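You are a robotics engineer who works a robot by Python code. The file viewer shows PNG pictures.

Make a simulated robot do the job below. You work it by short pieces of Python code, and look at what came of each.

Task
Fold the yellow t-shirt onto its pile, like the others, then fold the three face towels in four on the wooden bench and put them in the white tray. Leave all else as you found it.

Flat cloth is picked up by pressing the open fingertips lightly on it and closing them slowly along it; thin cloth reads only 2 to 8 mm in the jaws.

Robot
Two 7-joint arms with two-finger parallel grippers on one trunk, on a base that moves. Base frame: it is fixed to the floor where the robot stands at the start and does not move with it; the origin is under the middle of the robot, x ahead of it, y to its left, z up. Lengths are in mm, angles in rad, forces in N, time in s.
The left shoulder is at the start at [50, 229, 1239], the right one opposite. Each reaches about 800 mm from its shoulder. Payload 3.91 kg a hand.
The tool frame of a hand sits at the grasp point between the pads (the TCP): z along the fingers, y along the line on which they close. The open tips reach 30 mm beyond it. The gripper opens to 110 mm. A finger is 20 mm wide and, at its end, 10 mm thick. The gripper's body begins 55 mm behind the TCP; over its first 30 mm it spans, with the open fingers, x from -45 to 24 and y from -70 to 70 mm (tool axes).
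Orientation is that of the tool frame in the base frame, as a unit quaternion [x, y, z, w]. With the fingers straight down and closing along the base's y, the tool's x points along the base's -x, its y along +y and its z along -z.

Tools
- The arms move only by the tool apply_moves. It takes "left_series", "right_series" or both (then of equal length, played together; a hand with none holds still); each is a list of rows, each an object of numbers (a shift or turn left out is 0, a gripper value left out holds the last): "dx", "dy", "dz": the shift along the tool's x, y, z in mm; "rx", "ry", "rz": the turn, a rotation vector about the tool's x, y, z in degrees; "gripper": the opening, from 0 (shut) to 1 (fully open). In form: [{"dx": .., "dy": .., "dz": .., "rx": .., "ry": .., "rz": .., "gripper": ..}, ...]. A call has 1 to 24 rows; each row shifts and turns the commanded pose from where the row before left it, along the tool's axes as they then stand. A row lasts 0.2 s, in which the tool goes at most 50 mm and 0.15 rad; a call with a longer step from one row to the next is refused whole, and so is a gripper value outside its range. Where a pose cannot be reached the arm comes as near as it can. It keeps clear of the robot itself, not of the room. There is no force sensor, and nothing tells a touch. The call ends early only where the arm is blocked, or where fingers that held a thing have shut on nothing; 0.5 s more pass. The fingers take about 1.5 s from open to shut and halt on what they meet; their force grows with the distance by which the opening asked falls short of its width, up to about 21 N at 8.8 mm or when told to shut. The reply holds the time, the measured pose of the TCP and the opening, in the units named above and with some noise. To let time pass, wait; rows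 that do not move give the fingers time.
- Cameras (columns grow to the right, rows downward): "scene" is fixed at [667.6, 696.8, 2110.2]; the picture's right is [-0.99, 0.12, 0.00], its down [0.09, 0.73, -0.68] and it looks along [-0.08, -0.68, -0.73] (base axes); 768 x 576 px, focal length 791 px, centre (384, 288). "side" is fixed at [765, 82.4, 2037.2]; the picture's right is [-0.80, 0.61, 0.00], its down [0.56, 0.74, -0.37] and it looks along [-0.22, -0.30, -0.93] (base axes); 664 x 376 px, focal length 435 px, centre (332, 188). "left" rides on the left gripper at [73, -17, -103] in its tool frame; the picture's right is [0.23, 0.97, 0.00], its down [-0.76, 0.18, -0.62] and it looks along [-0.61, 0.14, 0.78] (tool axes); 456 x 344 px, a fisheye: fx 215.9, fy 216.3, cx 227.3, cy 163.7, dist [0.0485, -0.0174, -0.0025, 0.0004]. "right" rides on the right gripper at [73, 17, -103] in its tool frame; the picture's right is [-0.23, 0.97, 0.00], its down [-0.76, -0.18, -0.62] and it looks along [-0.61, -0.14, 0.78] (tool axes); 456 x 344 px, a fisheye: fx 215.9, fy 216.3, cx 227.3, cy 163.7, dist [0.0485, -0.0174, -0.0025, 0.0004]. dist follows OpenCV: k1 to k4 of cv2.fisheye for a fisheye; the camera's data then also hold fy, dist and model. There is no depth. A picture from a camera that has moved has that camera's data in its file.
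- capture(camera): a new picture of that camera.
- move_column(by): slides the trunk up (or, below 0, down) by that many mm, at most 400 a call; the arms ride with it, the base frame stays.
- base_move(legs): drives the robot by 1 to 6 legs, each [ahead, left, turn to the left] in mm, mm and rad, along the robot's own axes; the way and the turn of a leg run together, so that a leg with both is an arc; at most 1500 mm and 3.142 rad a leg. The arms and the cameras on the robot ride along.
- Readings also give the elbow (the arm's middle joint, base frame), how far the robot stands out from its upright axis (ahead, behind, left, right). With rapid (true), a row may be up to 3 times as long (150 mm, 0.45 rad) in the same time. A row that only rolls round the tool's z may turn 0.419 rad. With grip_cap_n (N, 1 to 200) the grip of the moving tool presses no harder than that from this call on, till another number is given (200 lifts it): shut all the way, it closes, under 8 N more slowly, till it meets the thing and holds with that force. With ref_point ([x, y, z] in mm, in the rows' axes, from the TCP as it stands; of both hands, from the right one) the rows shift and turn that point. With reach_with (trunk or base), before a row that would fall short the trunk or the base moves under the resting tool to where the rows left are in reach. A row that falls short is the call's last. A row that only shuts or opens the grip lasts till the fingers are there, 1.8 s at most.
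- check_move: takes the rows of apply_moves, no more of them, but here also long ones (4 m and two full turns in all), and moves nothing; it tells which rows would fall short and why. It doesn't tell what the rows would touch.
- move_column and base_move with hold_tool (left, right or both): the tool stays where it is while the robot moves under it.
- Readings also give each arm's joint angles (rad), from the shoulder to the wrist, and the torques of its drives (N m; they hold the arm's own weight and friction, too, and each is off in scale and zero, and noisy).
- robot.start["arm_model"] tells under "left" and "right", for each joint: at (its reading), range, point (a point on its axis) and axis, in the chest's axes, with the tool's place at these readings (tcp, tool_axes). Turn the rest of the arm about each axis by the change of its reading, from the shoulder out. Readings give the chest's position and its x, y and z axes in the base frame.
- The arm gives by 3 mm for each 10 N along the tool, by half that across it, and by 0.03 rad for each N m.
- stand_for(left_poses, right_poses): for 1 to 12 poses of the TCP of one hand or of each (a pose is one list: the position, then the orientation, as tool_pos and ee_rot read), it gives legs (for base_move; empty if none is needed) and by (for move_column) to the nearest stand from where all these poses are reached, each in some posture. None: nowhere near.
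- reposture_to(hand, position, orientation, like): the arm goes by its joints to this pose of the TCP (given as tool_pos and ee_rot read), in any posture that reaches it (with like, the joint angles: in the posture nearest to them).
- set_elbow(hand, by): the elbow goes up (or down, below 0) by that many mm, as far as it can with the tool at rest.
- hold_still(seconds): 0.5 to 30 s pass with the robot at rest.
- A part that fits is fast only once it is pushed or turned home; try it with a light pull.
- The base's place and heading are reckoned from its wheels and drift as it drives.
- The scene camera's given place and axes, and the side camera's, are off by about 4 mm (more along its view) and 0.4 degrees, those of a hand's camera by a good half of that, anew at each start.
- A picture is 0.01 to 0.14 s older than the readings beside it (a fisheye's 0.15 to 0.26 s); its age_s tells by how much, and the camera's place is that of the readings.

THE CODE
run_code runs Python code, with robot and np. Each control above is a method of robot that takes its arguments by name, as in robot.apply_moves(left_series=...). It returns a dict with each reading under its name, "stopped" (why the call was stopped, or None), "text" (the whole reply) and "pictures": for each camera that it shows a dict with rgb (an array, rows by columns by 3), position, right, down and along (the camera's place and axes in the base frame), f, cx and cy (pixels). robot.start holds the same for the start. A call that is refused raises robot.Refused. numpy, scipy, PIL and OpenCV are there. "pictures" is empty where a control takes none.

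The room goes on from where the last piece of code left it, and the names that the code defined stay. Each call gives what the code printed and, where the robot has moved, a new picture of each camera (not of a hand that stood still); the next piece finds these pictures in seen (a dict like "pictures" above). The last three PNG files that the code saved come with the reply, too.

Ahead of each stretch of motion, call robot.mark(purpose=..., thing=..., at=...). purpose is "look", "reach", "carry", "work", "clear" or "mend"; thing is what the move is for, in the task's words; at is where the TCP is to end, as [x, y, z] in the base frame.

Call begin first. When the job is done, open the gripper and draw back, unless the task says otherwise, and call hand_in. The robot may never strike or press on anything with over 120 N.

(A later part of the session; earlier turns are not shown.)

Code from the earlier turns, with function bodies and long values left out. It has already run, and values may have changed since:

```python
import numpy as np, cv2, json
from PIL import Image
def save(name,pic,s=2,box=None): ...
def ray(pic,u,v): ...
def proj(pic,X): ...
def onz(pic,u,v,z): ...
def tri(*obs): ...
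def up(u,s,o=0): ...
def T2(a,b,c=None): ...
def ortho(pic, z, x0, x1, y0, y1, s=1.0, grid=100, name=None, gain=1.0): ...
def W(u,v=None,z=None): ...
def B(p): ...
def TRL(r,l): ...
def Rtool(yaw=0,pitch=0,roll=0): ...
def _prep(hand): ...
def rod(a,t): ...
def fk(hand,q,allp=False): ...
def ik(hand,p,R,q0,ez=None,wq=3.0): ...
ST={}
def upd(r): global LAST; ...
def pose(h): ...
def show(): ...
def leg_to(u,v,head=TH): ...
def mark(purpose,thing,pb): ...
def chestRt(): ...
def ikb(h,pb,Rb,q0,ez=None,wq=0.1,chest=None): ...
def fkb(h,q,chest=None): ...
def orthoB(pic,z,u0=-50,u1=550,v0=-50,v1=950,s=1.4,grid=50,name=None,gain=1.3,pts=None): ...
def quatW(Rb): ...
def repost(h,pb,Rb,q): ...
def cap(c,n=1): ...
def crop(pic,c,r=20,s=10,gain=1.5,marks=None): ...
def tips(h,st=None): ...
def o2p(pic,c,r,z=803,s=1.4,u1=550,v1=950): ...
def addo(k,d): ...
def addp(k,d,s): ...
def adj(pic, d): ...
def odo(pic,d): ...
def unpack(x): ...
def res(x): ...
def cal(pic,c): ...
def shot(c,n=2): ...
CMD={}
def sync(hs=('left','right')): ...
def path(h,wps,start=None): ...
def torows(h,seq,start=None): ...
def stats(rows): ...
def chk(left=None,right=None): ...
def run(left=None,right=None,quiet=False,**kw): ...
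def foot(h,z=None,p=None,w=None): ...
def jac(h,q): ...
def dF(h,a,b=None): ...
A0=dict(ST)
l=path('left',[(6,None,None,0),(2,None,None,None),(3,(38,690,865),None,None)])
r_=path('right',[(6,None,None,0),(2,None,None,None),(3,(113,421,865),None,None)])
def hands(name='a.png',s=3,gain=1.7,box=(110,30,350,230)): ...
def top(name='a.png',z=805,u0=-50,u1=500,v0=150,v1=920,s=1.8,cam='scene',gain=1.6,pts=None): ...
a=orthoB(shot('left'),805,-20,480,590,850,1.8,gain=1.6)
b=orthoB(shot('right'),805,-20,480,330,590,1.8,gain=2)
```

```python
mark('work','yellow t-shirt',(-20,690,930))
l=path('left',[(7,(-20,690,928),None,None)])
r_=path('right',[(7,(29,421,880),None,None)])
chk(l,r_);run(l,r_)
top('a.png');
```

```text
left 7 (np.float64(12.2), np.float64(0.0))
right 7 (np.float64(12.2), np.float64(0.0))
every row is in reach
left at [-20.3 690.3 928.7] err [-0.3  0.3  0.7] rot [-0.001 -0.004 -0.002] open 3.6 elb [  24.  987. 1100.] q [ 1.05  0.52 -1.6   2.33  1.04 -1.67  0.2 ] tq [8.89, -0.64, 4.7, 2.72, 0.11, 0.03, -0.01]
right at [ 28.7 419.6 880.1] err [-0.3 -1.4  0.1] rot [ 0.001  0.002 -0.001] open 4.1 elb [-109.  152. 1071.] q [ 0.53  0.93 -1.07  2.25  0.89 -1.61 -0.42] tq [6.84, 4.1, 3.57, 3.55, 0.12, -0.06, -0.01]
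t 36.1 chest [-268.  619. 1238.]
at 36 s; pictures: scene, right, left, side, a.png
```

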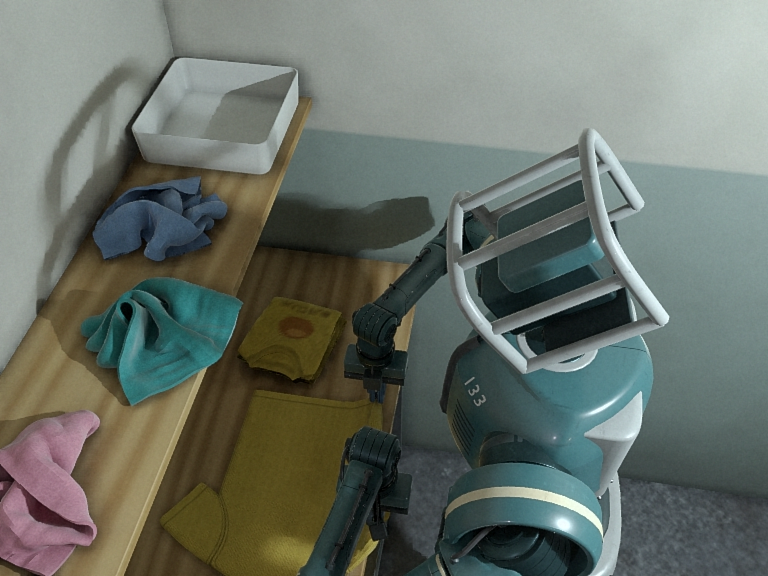

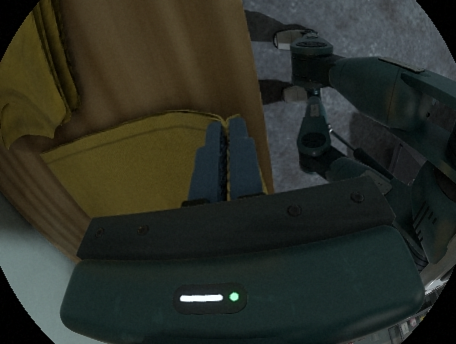

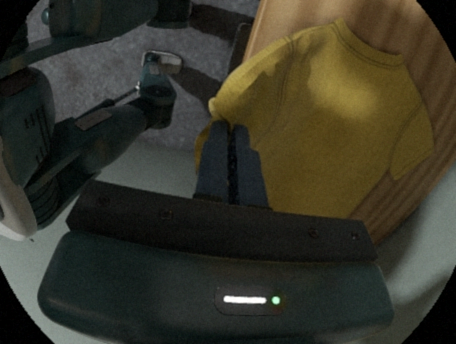

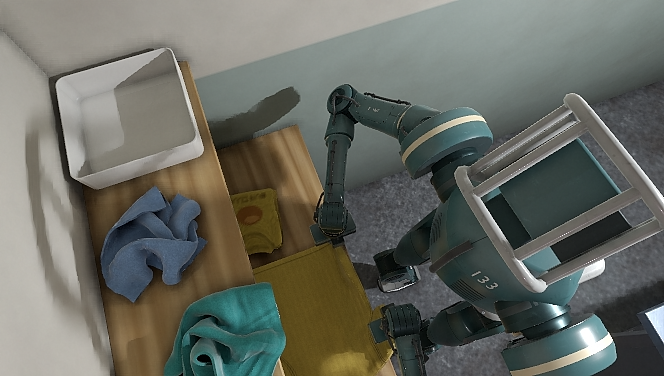

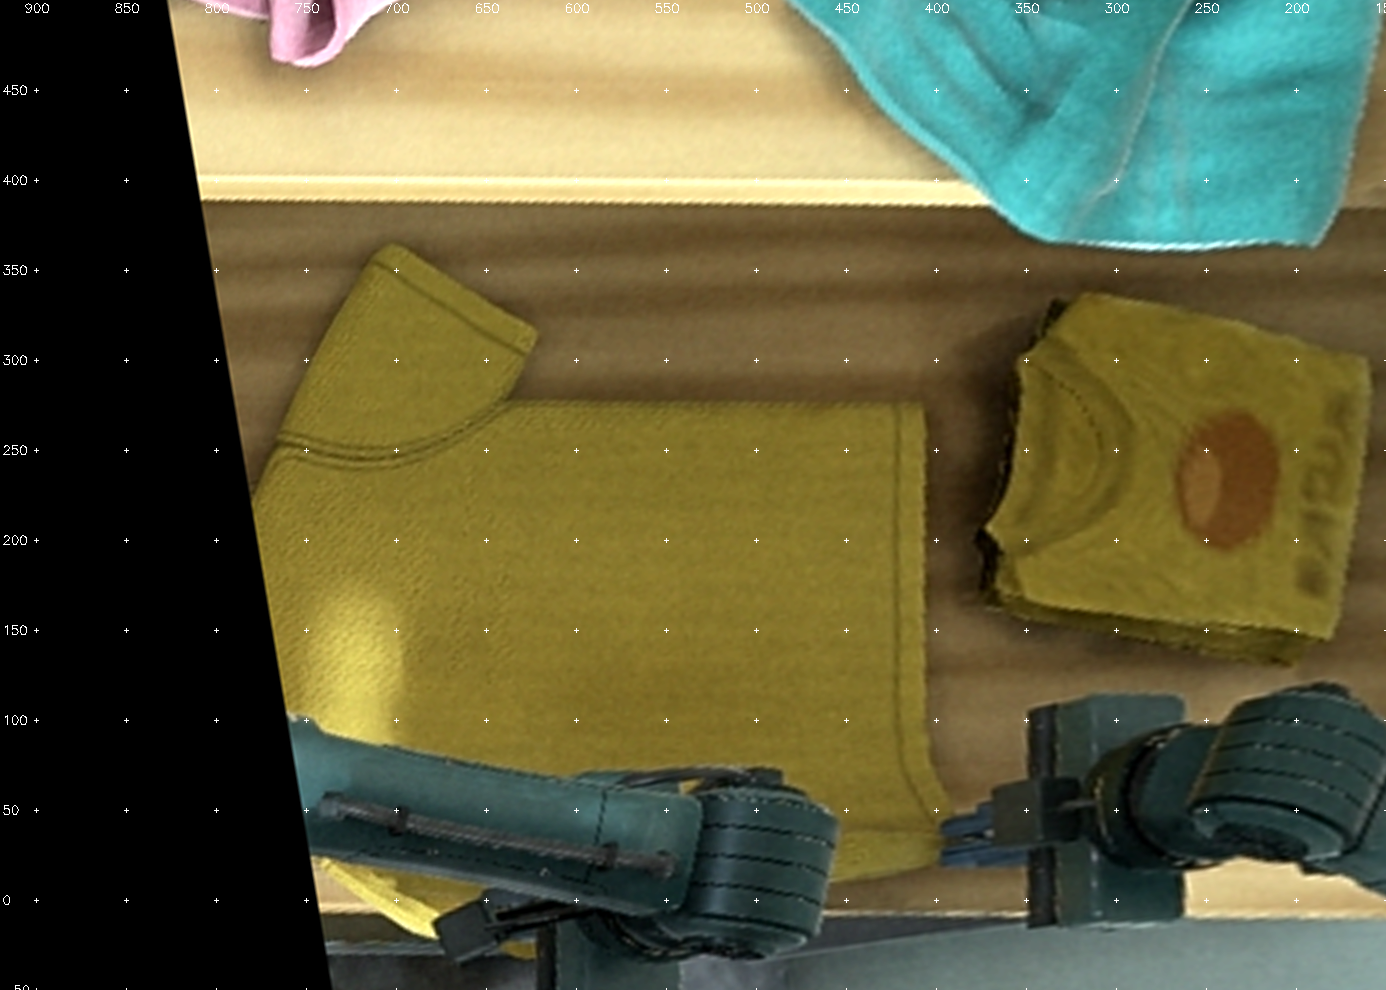

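```python
def tpath(h,wps,start=None):
    p,R,g=start or CMD[h]
    s=path(h,wps,start=[p+30*R[:,2],R,g])
    return [[p-30*R[:,2],R,g] for p,R,g in s]
def tip(h): p,R=pose(h);return (p+30*R[:,2]).round(1)
ZT=803
l=tpath('left',[(4,(65,690,ZT+100),Rtool(-90,-12),None),(3,(130,690,ZT+62),Rtool(-90,-28),None),(3,(153,690,ZT+17),Rtool(-90,-40),None)])
r_=tpath('right',[(4,(52,421,ZT+46),Rtool(90,-16),None),(3,(74,421,ZT+33),Rtool(90,-33),None),(3,(82,421,ZT+16),Rtool(90,-45),None)])
chk(l,r_)
mark('work','yellow t-shirt',l[-1][0])
run(l,r_);hands()
top('b.png');
```

```text
left 10 (np.float64(31.2), np.float64(0.093))
right 10 (np.float64(12.7), np.float64(0.099))
every row is in reach
left at [172.1 690.4 843.2] err [-0.2  0.4  0.2] rot [-0.002 -0.004 -0.004] open 3.4 elb [  58.  843. 1095.] q [ 1.09  0.04 -1.47  0.65  1.61 -1.8  -0.96] tq [14.82, -2.1, 3.61, 1.58, 0.41, -0.6, 0.01]
right at [103.3 420.9 840. ] err [ 0.  -0.1 -0.2] rot [-0.001 -0.002  0.   ] open 3.8 elb [   7.  255. 1072.] q [ 0.92  0.52 -1.33  1.19  1.57 -1.89 -0.88] tq [11.88, 2.68, 3.88, 2.7, 0.36, -0.48, 0.1]
t 39.0 chest [-268.  620. 1238.]
at 39 s; pictures: scene, right, left, side, a.png, b.png
```

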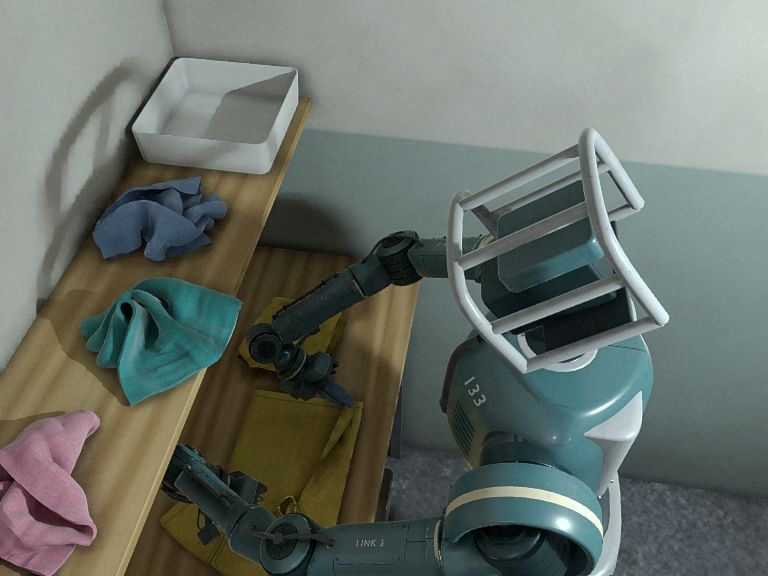

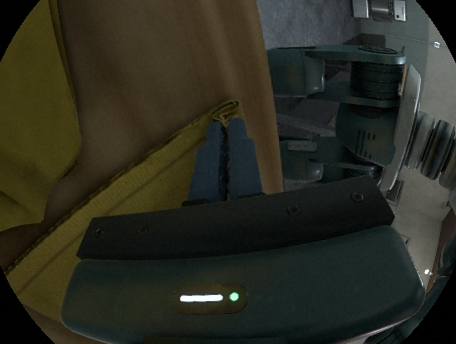

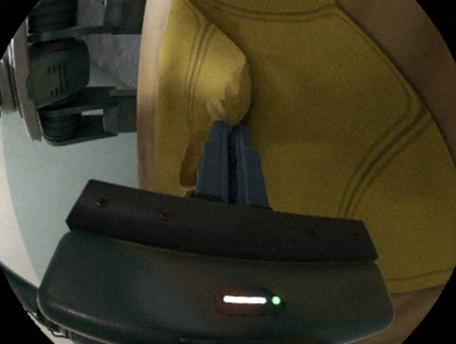

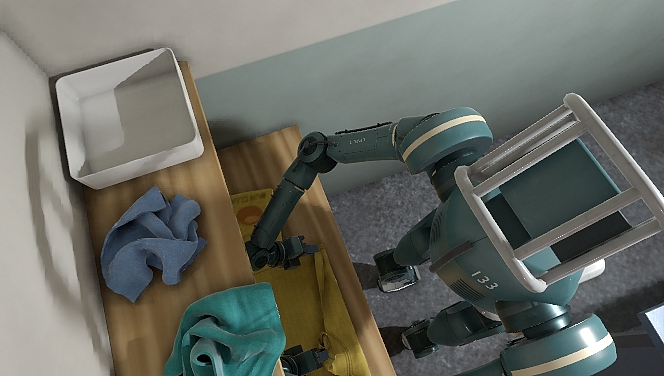

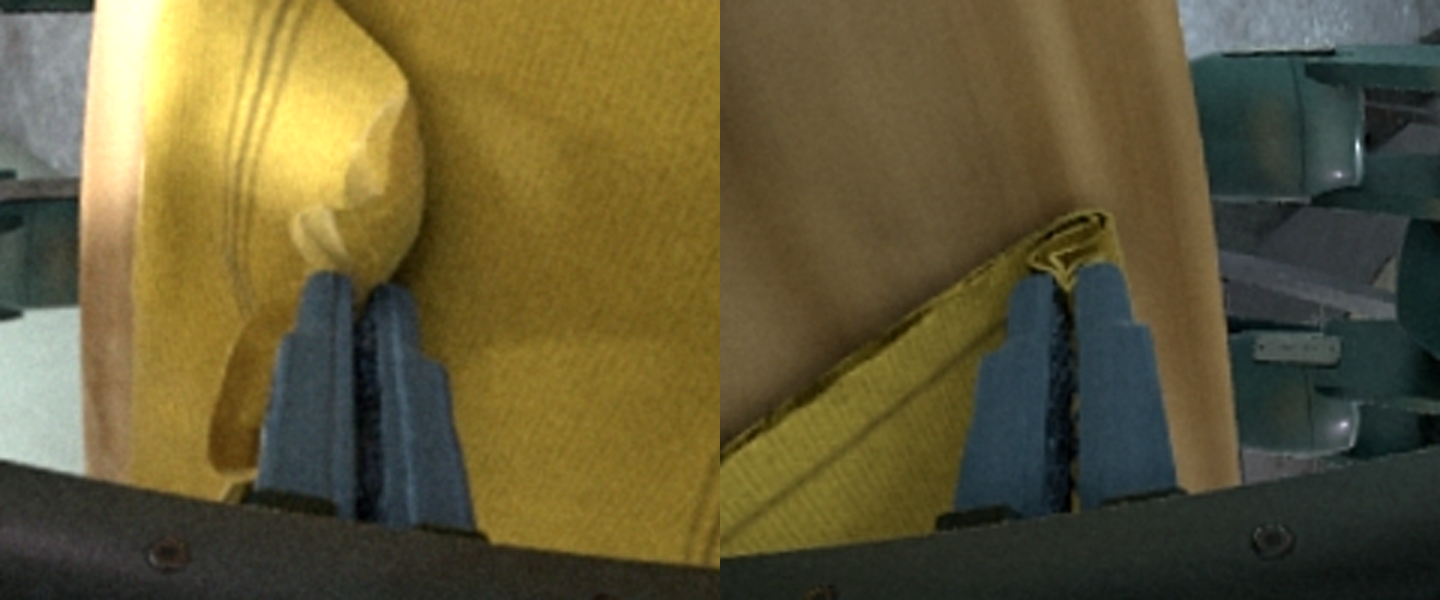

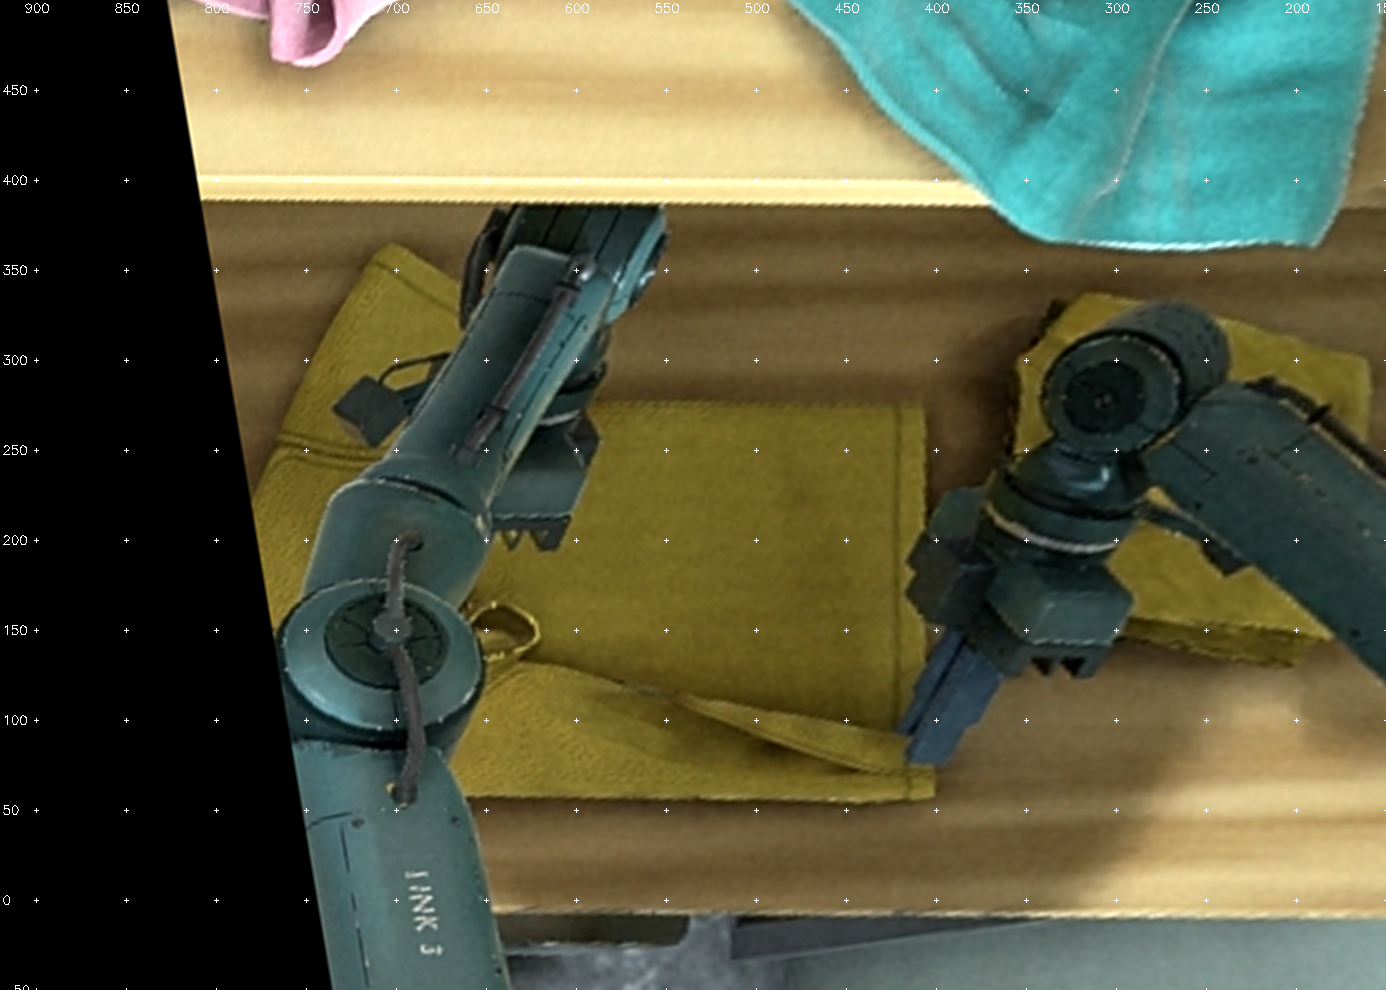

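```python
l=tpath('left',[(2,(156,690,ZT+21),None,22),(3,(185,690,ZT+40),Rtool(-90,-28),30),(5,(315,690,ZT+45),Rtool(-90,0),36)])
r_=tpath('right',[(2,(85,421,ZT+21),None,22),(3,(118,421,ZT+36),Rtool(90,-33),28),(5,(248,421,ZT+45),Rtool(90,0),30)])
chk(l,r_)
mark('clear','yellow t-shirt',l[-1][0])
run(l,r_)
top('a.png');
a=orthoB(shot('left'),805,-20,480,560,850,1.8,gain=1.6,pts=foot('left'))
b=orthoB(shot('right'),805,-20,480,330,620,1.8,gain=2,pts=foot('right'))
Image.fromarray(np.hstack([a,b])).save('b.png')
```

```text
left 10 (np.float64(31.6), np.float64(0.098))
right 10 (np.float64(30.3), np.float64(0.115))
every row is in reach
left at [314.8 690.4 878.9] err [-0.2  0.4  0.9] rot [-0.001 -0.002 -0.001] open 35.3 elb [  76.  860. 1137.] q [ 1.24  0.1  -1.5   0.77  1.31 -1.36 -0.89] tq [15.72, -0.66, 4.08, 1.75, -0.07, 0.1, 0.09]
right at [248.3 420.4 878.2] err [ 0.3 -0.6  0.2] rot [-0.001 -0.002 -0.001] open 28.3 elb [  20.  231. 1118.] q [ 1.09  0.61 -1.36  1.38  1.2  -1.43 -0.81] tq [13.14, 2.38, 4.9, 2.43, -0.01, 0.03, 0.08]
t 41.7 chest [-268.  619. 1238.]
at 42 s; pictures: scene, right, left, side, a.png, b.png
```

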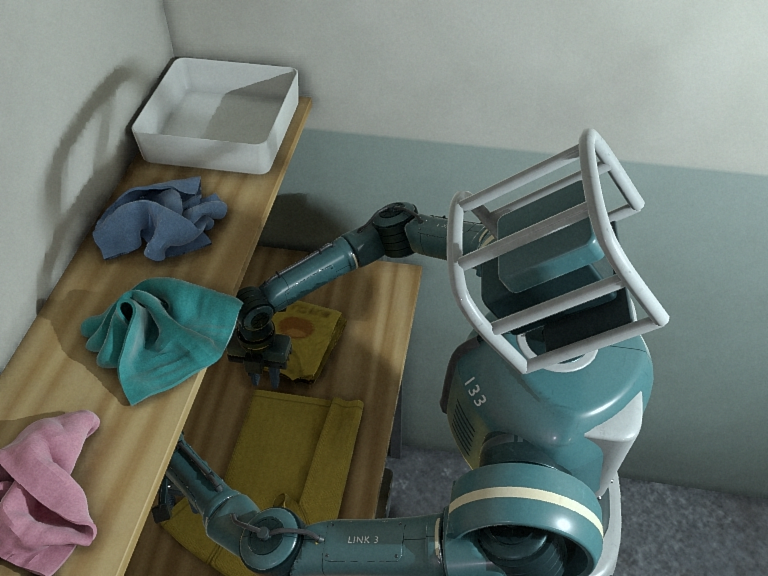

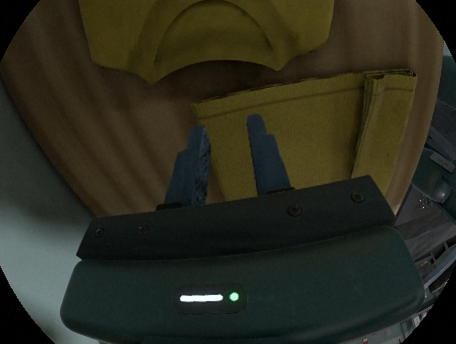

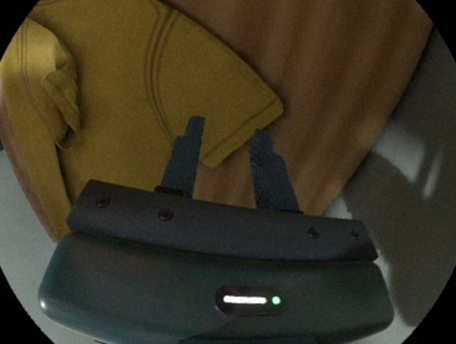

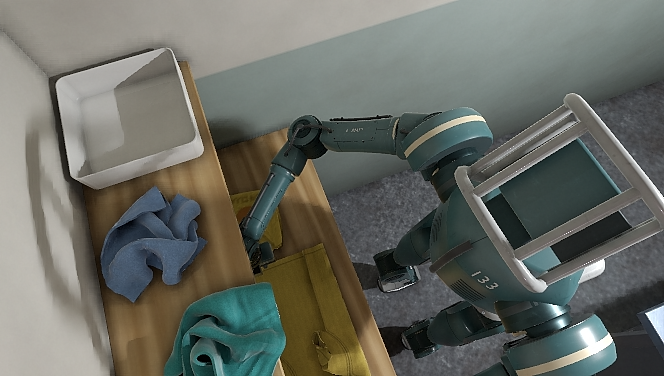

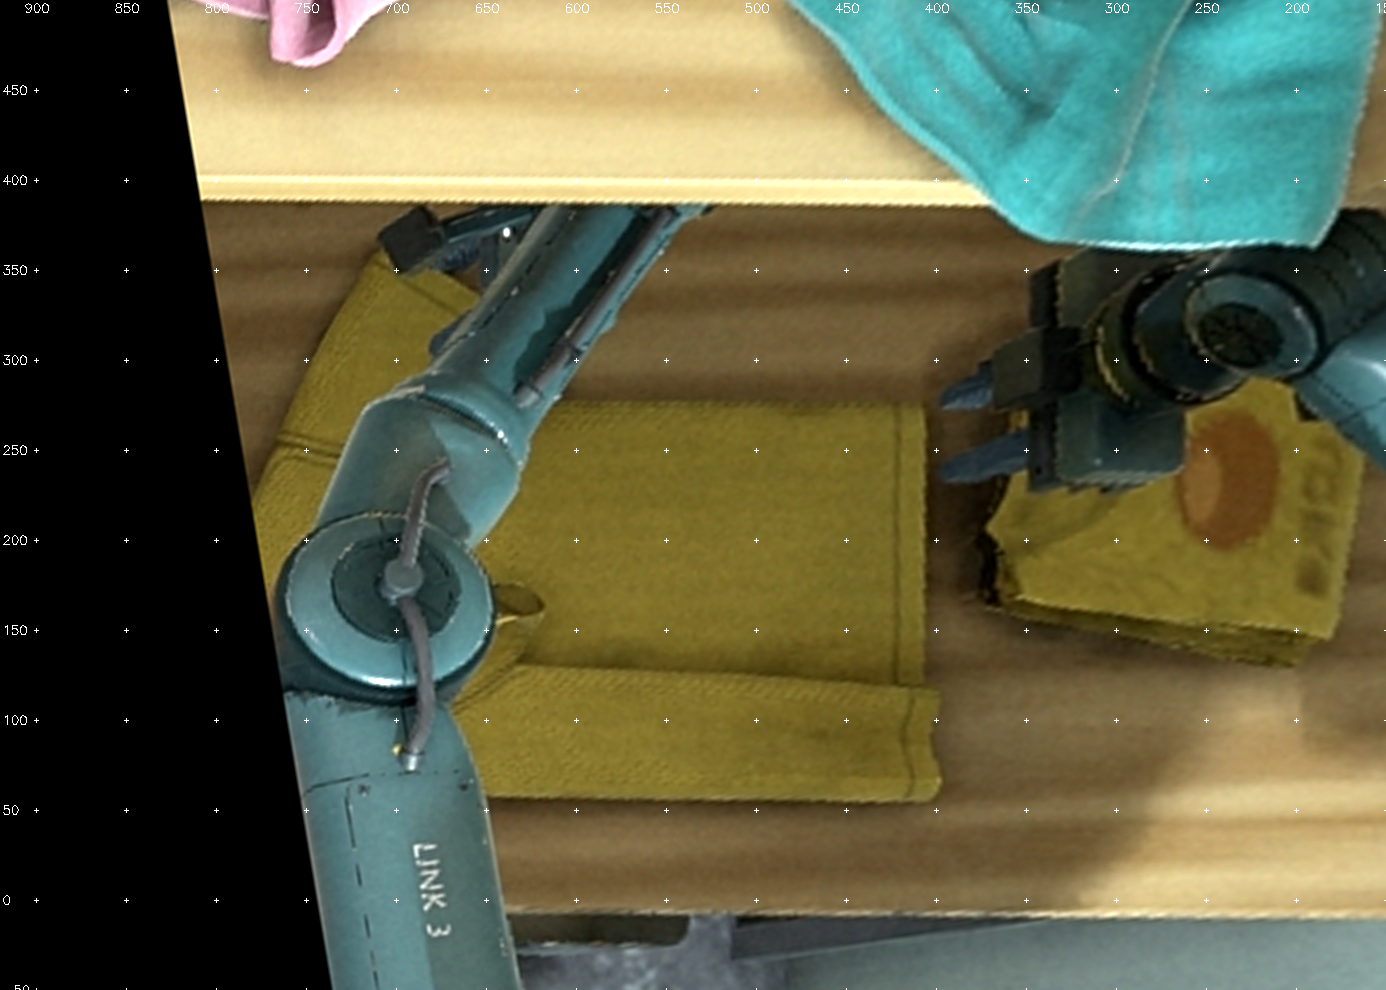

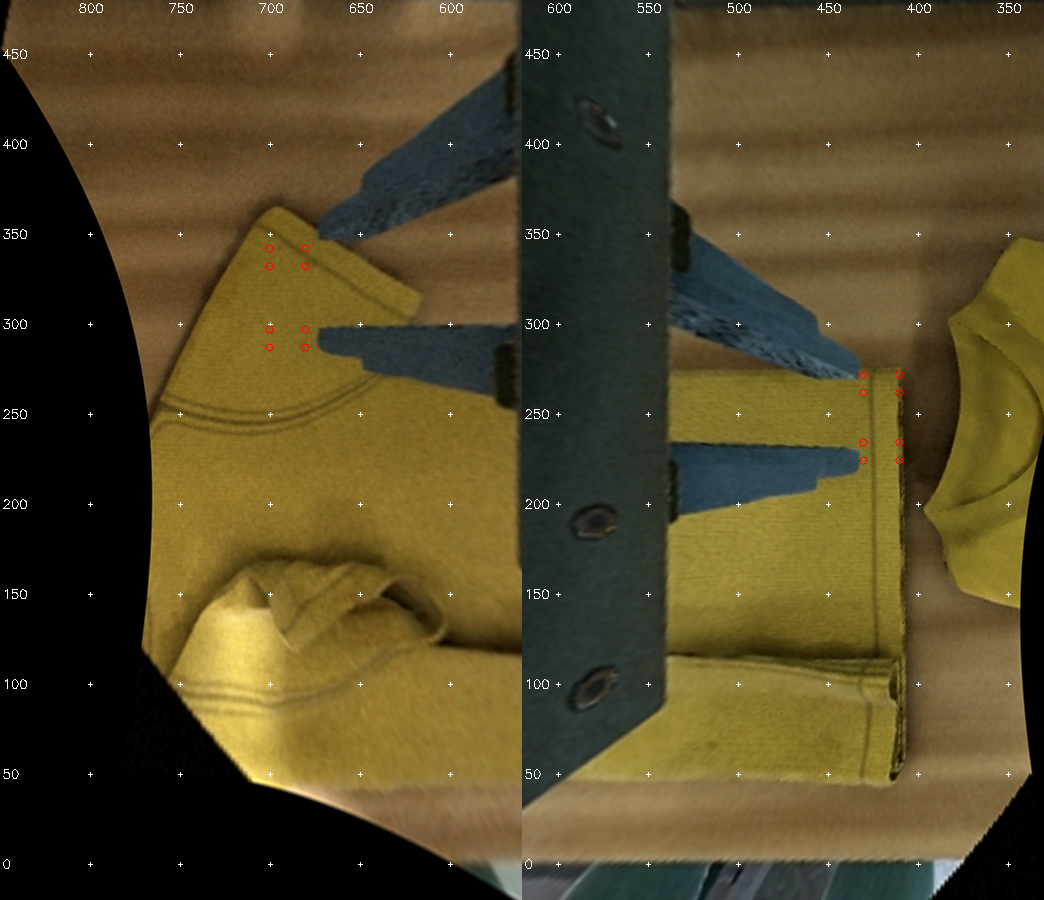

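```python
pl=shot('left',4);pd=shot('side',4)
a=crop(pl,(65,95),60,6,2.0);b=crop(pd,(335,350),30,12,1.5)
Image.fromarray(np.hstack([a,b])).save('a.png')
ims=[np.hstack([orthoB(p,z,40,230,590,790,3,gain=g) for p,g in[(pl,1.8),(pd,1.4)]]) for z in(812,822)]
Image.fromarray(np.vstack(ims)).save('b.png')
```

```text
at 42 s; pictures: a.png, b.png
```

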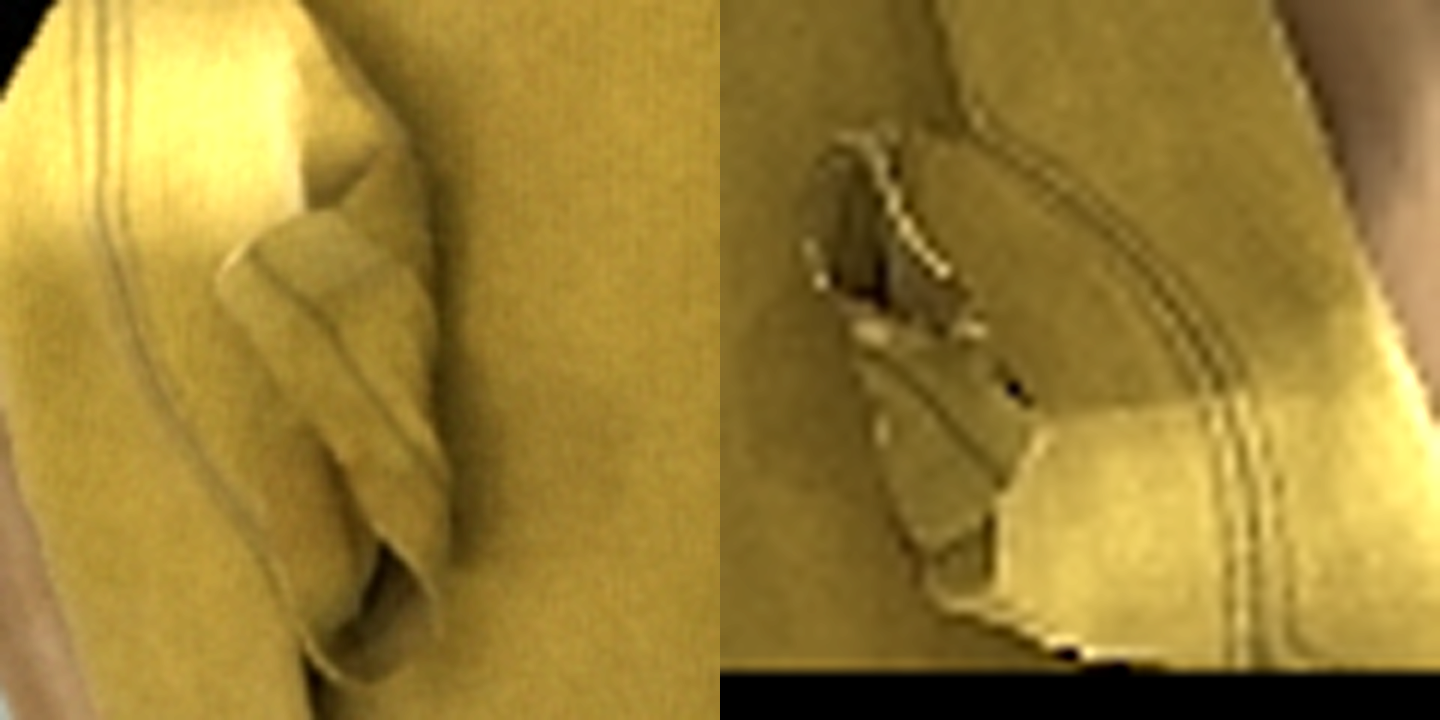

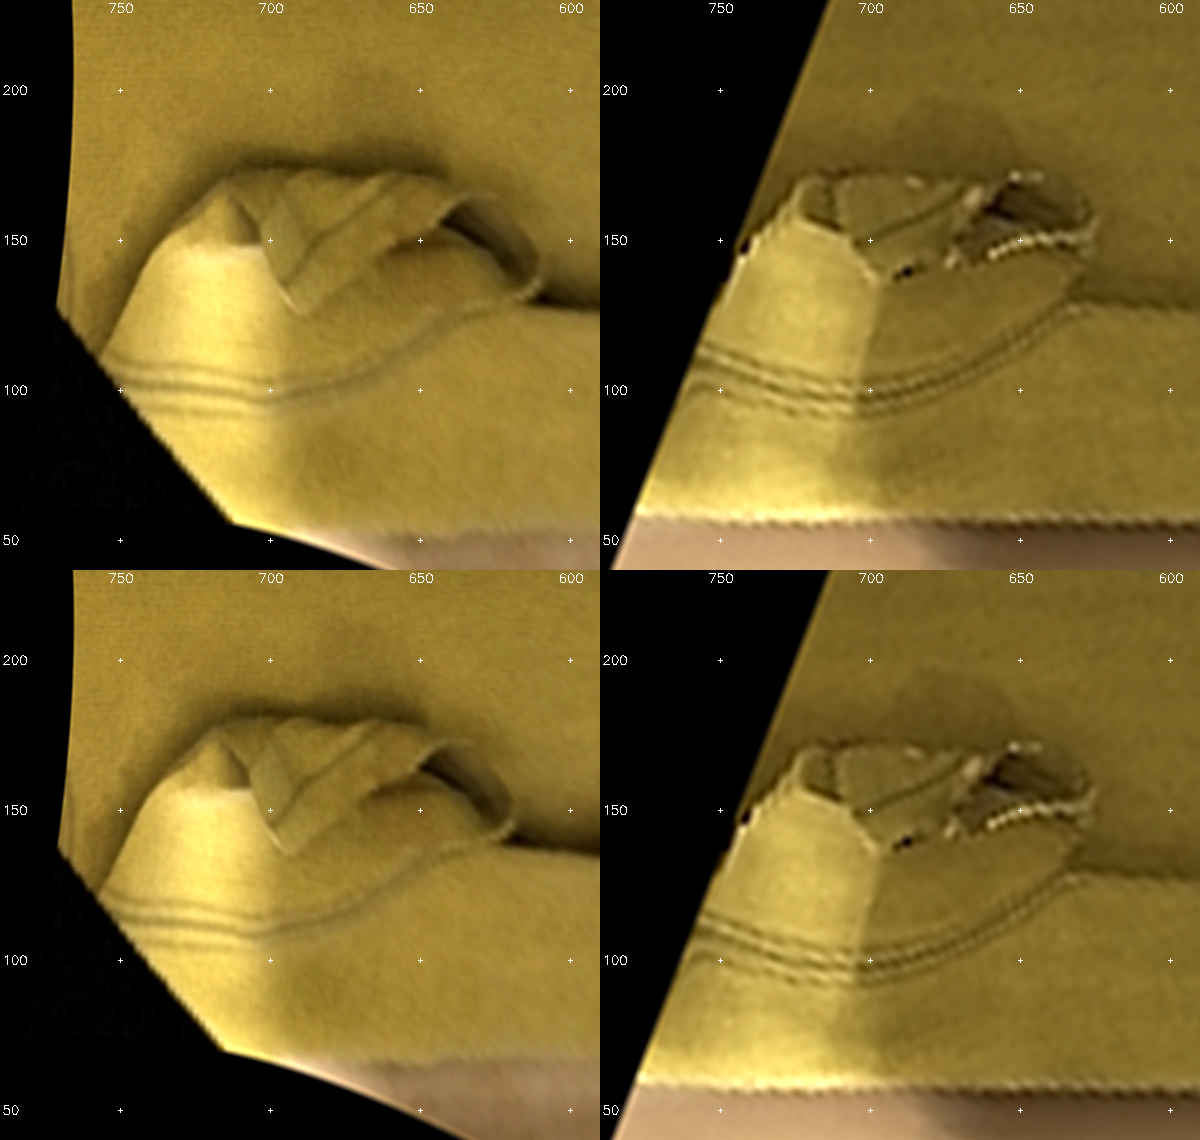

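```python
l=tpath('left',[(5,(125,688,ZT+45),None,30),(2,(99,688,ZT+13),None,None),(7,(215,688,ZT+10),None,None),(4,(325,692,ZT+22),None,None)])
chk(l)
mark('mend','yellow t-shirt',l[-1][0])
run(l)
pl=shot('left',3);pd=shot('side',3)
Image.fromarray(np.hstack([orthoB(p,z,20,400,560,800,2.5,gain=g,pts=foot('left')) for p,g,z in[(pl,1.8,805),(pd,1.4,812)]])).save('a.png')
```

```text
left 18 (np.float64(52.6), np.float64(0.0))
every row is in reach
Traceback (most recent call last):
  File "code25", line 5, in <module>
    run(l)
    ~~~^^^
  File "code16", line 44, in run
    a,b=stats(torows(h,s));assert a<=50 and (b<=0.15 or kw.get('roll')),(h,a,b)
                                  ^^^^^^^^^^^^^^^^^^^^^^^^^^^^^^^^^^^^^
AssertionError: ('left', np.float64(52.6), np.float64(0.0))
at 42 s; pictures: scene, side
```

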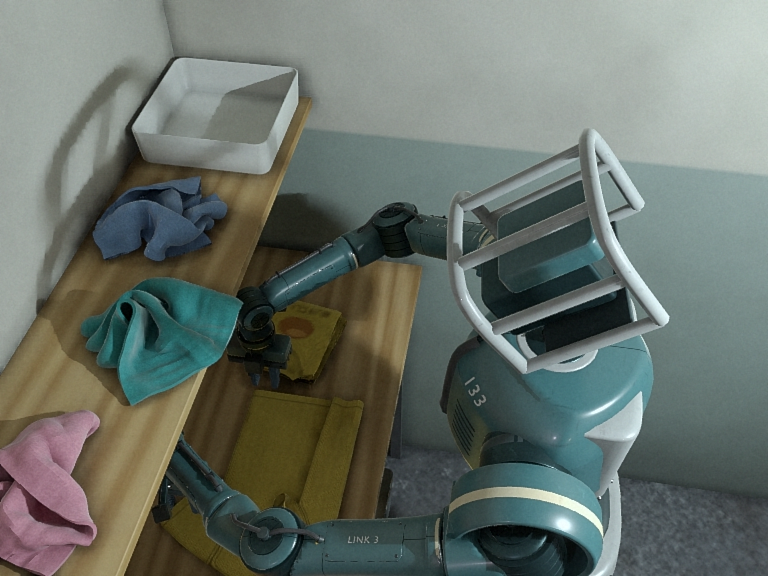

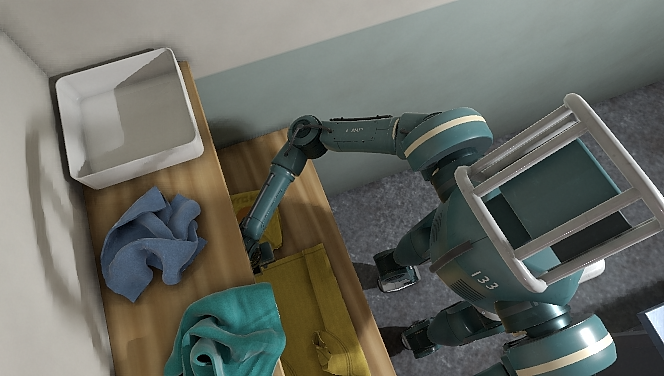

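```python
l=tpath('left',[(6,(120,688,ZT+45),None,30),(3,(99,688,ZT+13),None,None),(7,(215,688,ZT+10),None,None),(4,(325,692,ZT+22),None,None)])
run(l)
pl=shot('left',3);pd=shot('side',3)
Image.fromarray(np.hstack([orthoB(p,z,20,400,560,800,2.5,gain=g,pts=foot('left')) for p,g,z in[(pl,1.8,805),(pd,1.4,812)]])).save('a.png')
```

```text
left at [325.2 692.3 855.5] err [0.2 0.3 0.5] rot [-0.006 -0.001 -0.001] open 29.3 elb [  72.  833. 1128.] q [ 1.2   0.01 -1.48  0.57  1.3  -1.31 -1.  ] tq [15.63, -1.2, 2.98, 1.87, -0.06, 0.11, 0.11]
t 46.3 chest [-268.  620. 1238.]
at 46 s; pictures: scene, left, side, a.png
```

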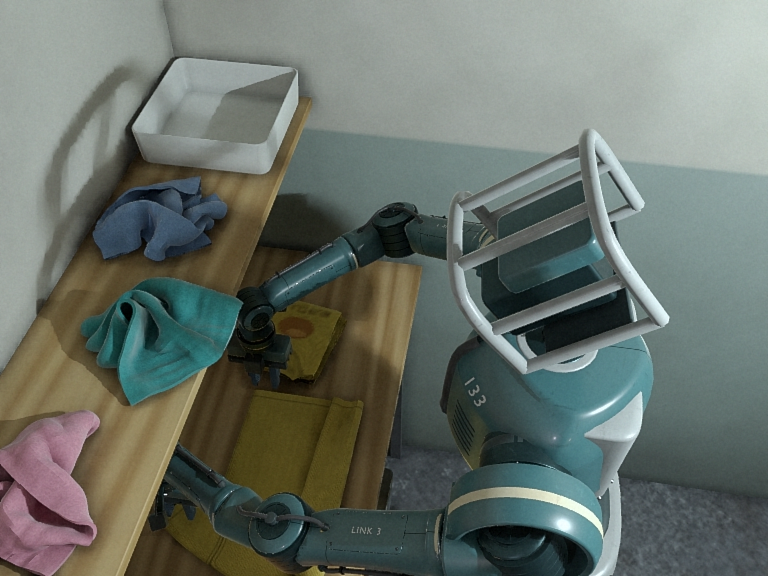

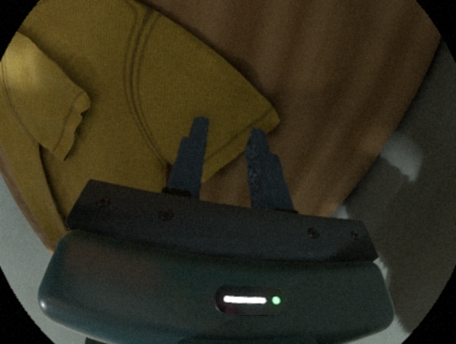

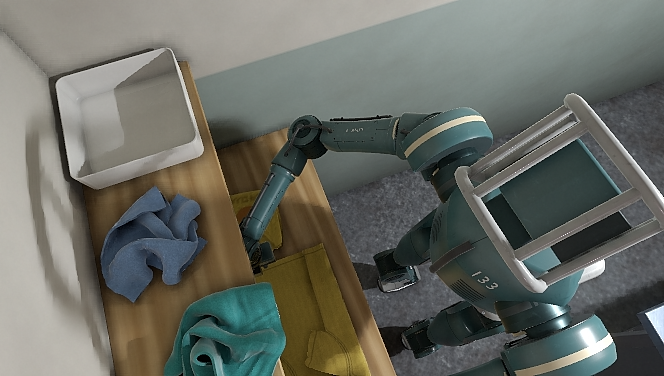

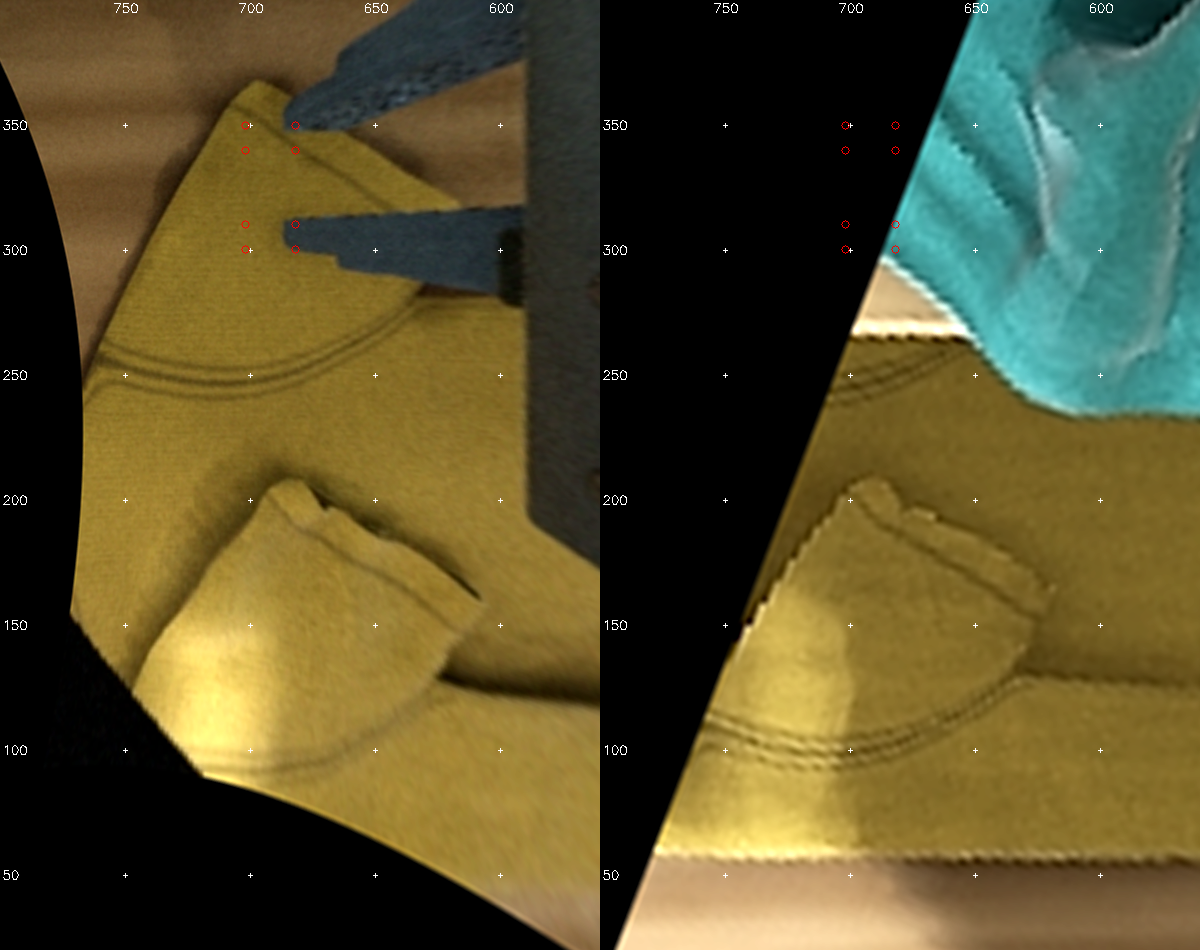

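```python
CMD['right'][2]=28.3;CMD['left'][2]=29.3
l=path('left',[(3,(328,693,836),None,None),(1,(328,693,830),None,None)])
r_=path('right',[(3,(254,421,837),None,None),(1,(254,421,830.5),None,None)])
l+=path('left',[(8,(315,693,830),None,0)],l[-1]);r_+=path('right',[(8,(242,421,830.5),None,0)],r_[-1])
l+=path('left',[(3,None,None,None),(3,(305,693,865),None,None)],l[-1]);r_+=path('right',[(3,None,None,None),(3,(236,421,855),None,None)],r_[-1])
chk(l,r_)
mark('work','yellow t-shirt',l[-1][0])
run(l,r_);hands()
```

```text
left 18 (np.float64(17.5), np.float64(0.0))
right 18 (np.float64(17.5), np.float64(0.0))
every row is in reach
left at [304.9 693.7 865. ] err [-0.1  0.7  0. ] rot [ 0.002 -0.004  0.002] open 1.9 elb [  73.  869. 1130.] q [ 1.21  0.13 -1.52  0.83  1.3  -1.34 -0.85] tq [15.84, -1.5, 4.61, 1.16, 0.1, -0.02, 0.0]
right at [235.7 420.3 855.5] err [-0.3 -0.7  0.5] rot [-0.003  0.002  0.002] open 0.0 elb [  13.  229. 1107.] q [ 1.04  0.61 -1.36  1.39  1.16 -1.4  -0.8 ] tq [13.59, 2.31, 5.0, 2.37, 0.14, -0.07, -0.02]
t 50.4 chest [-268.  619. 1238.]
at 50 s; pictures: scene, right, left, side, a.png
```

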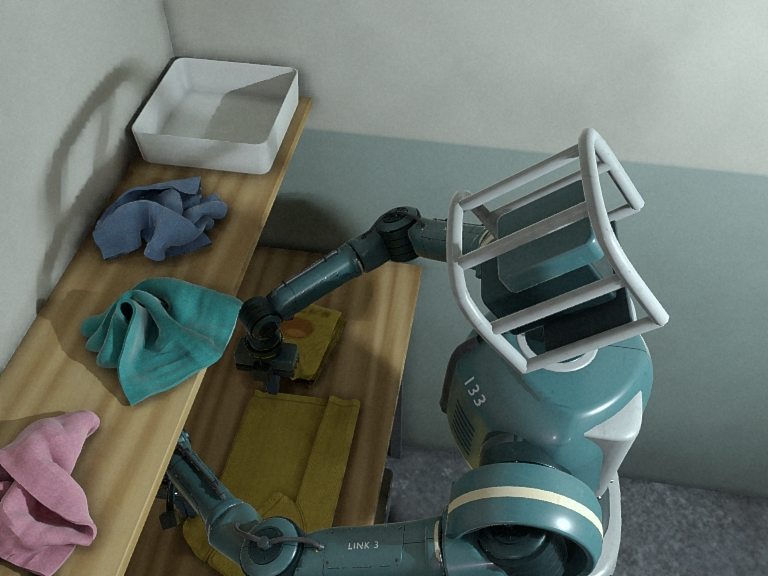

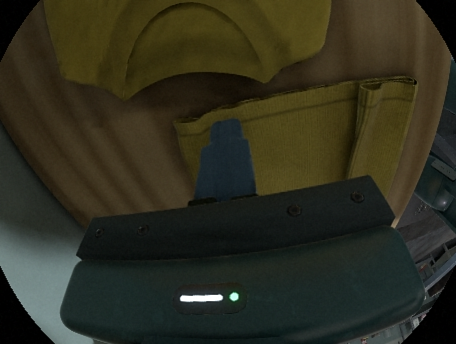

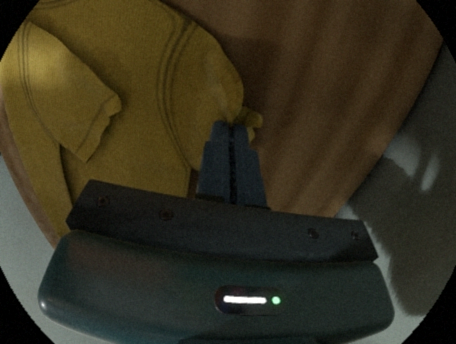

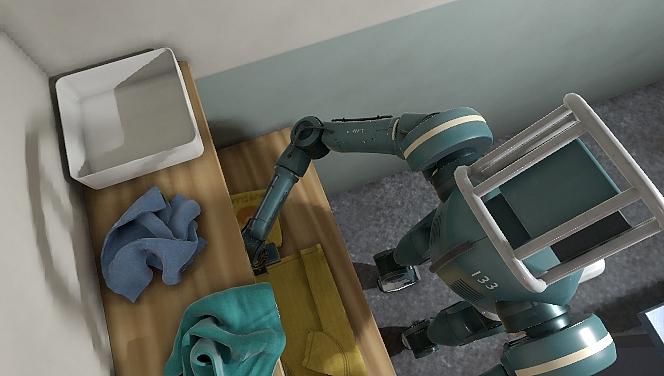

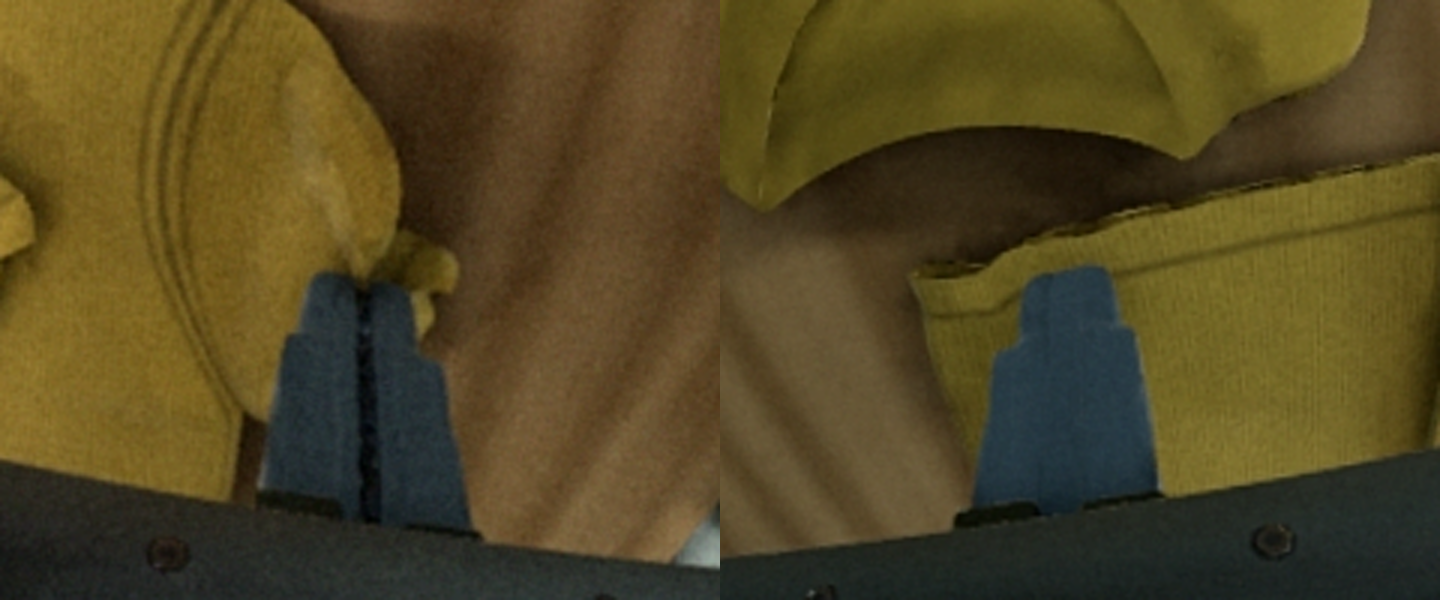

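```python
pr=shot('right',2);print(B(onz(pr,175,122,806)))
A0=dict(ST)
mark('mend','yellow t-shirt',(254,422,829))
r_=path('right',[(3,(253,422,848),None,36),(2,(253,422,834),None,None),(1,(253,422,829),None,None)])
run(right=r_);print(dF('right',A0));hands()
```

```text
[273.37  412.938 806.   ]
right at [253.3 421.9 832.3] err [ 0.3 -0.1  3.3] rot [-0.001 -0.002  0.002] open 36.0 elb [  20.  249. 1098.] q [ 1.02  0.54 -1.36  1.24  1.15 -1.34 -0.87] tq [10.98, 0.91, 3.04, 1.63, 0.04, 0.27, 0.05]
t 51.9 chest [-269.  620. 1238.]
[-2.6 -2.2  8.5]
at 52 s; pictures: scene, right, side, a.png
```

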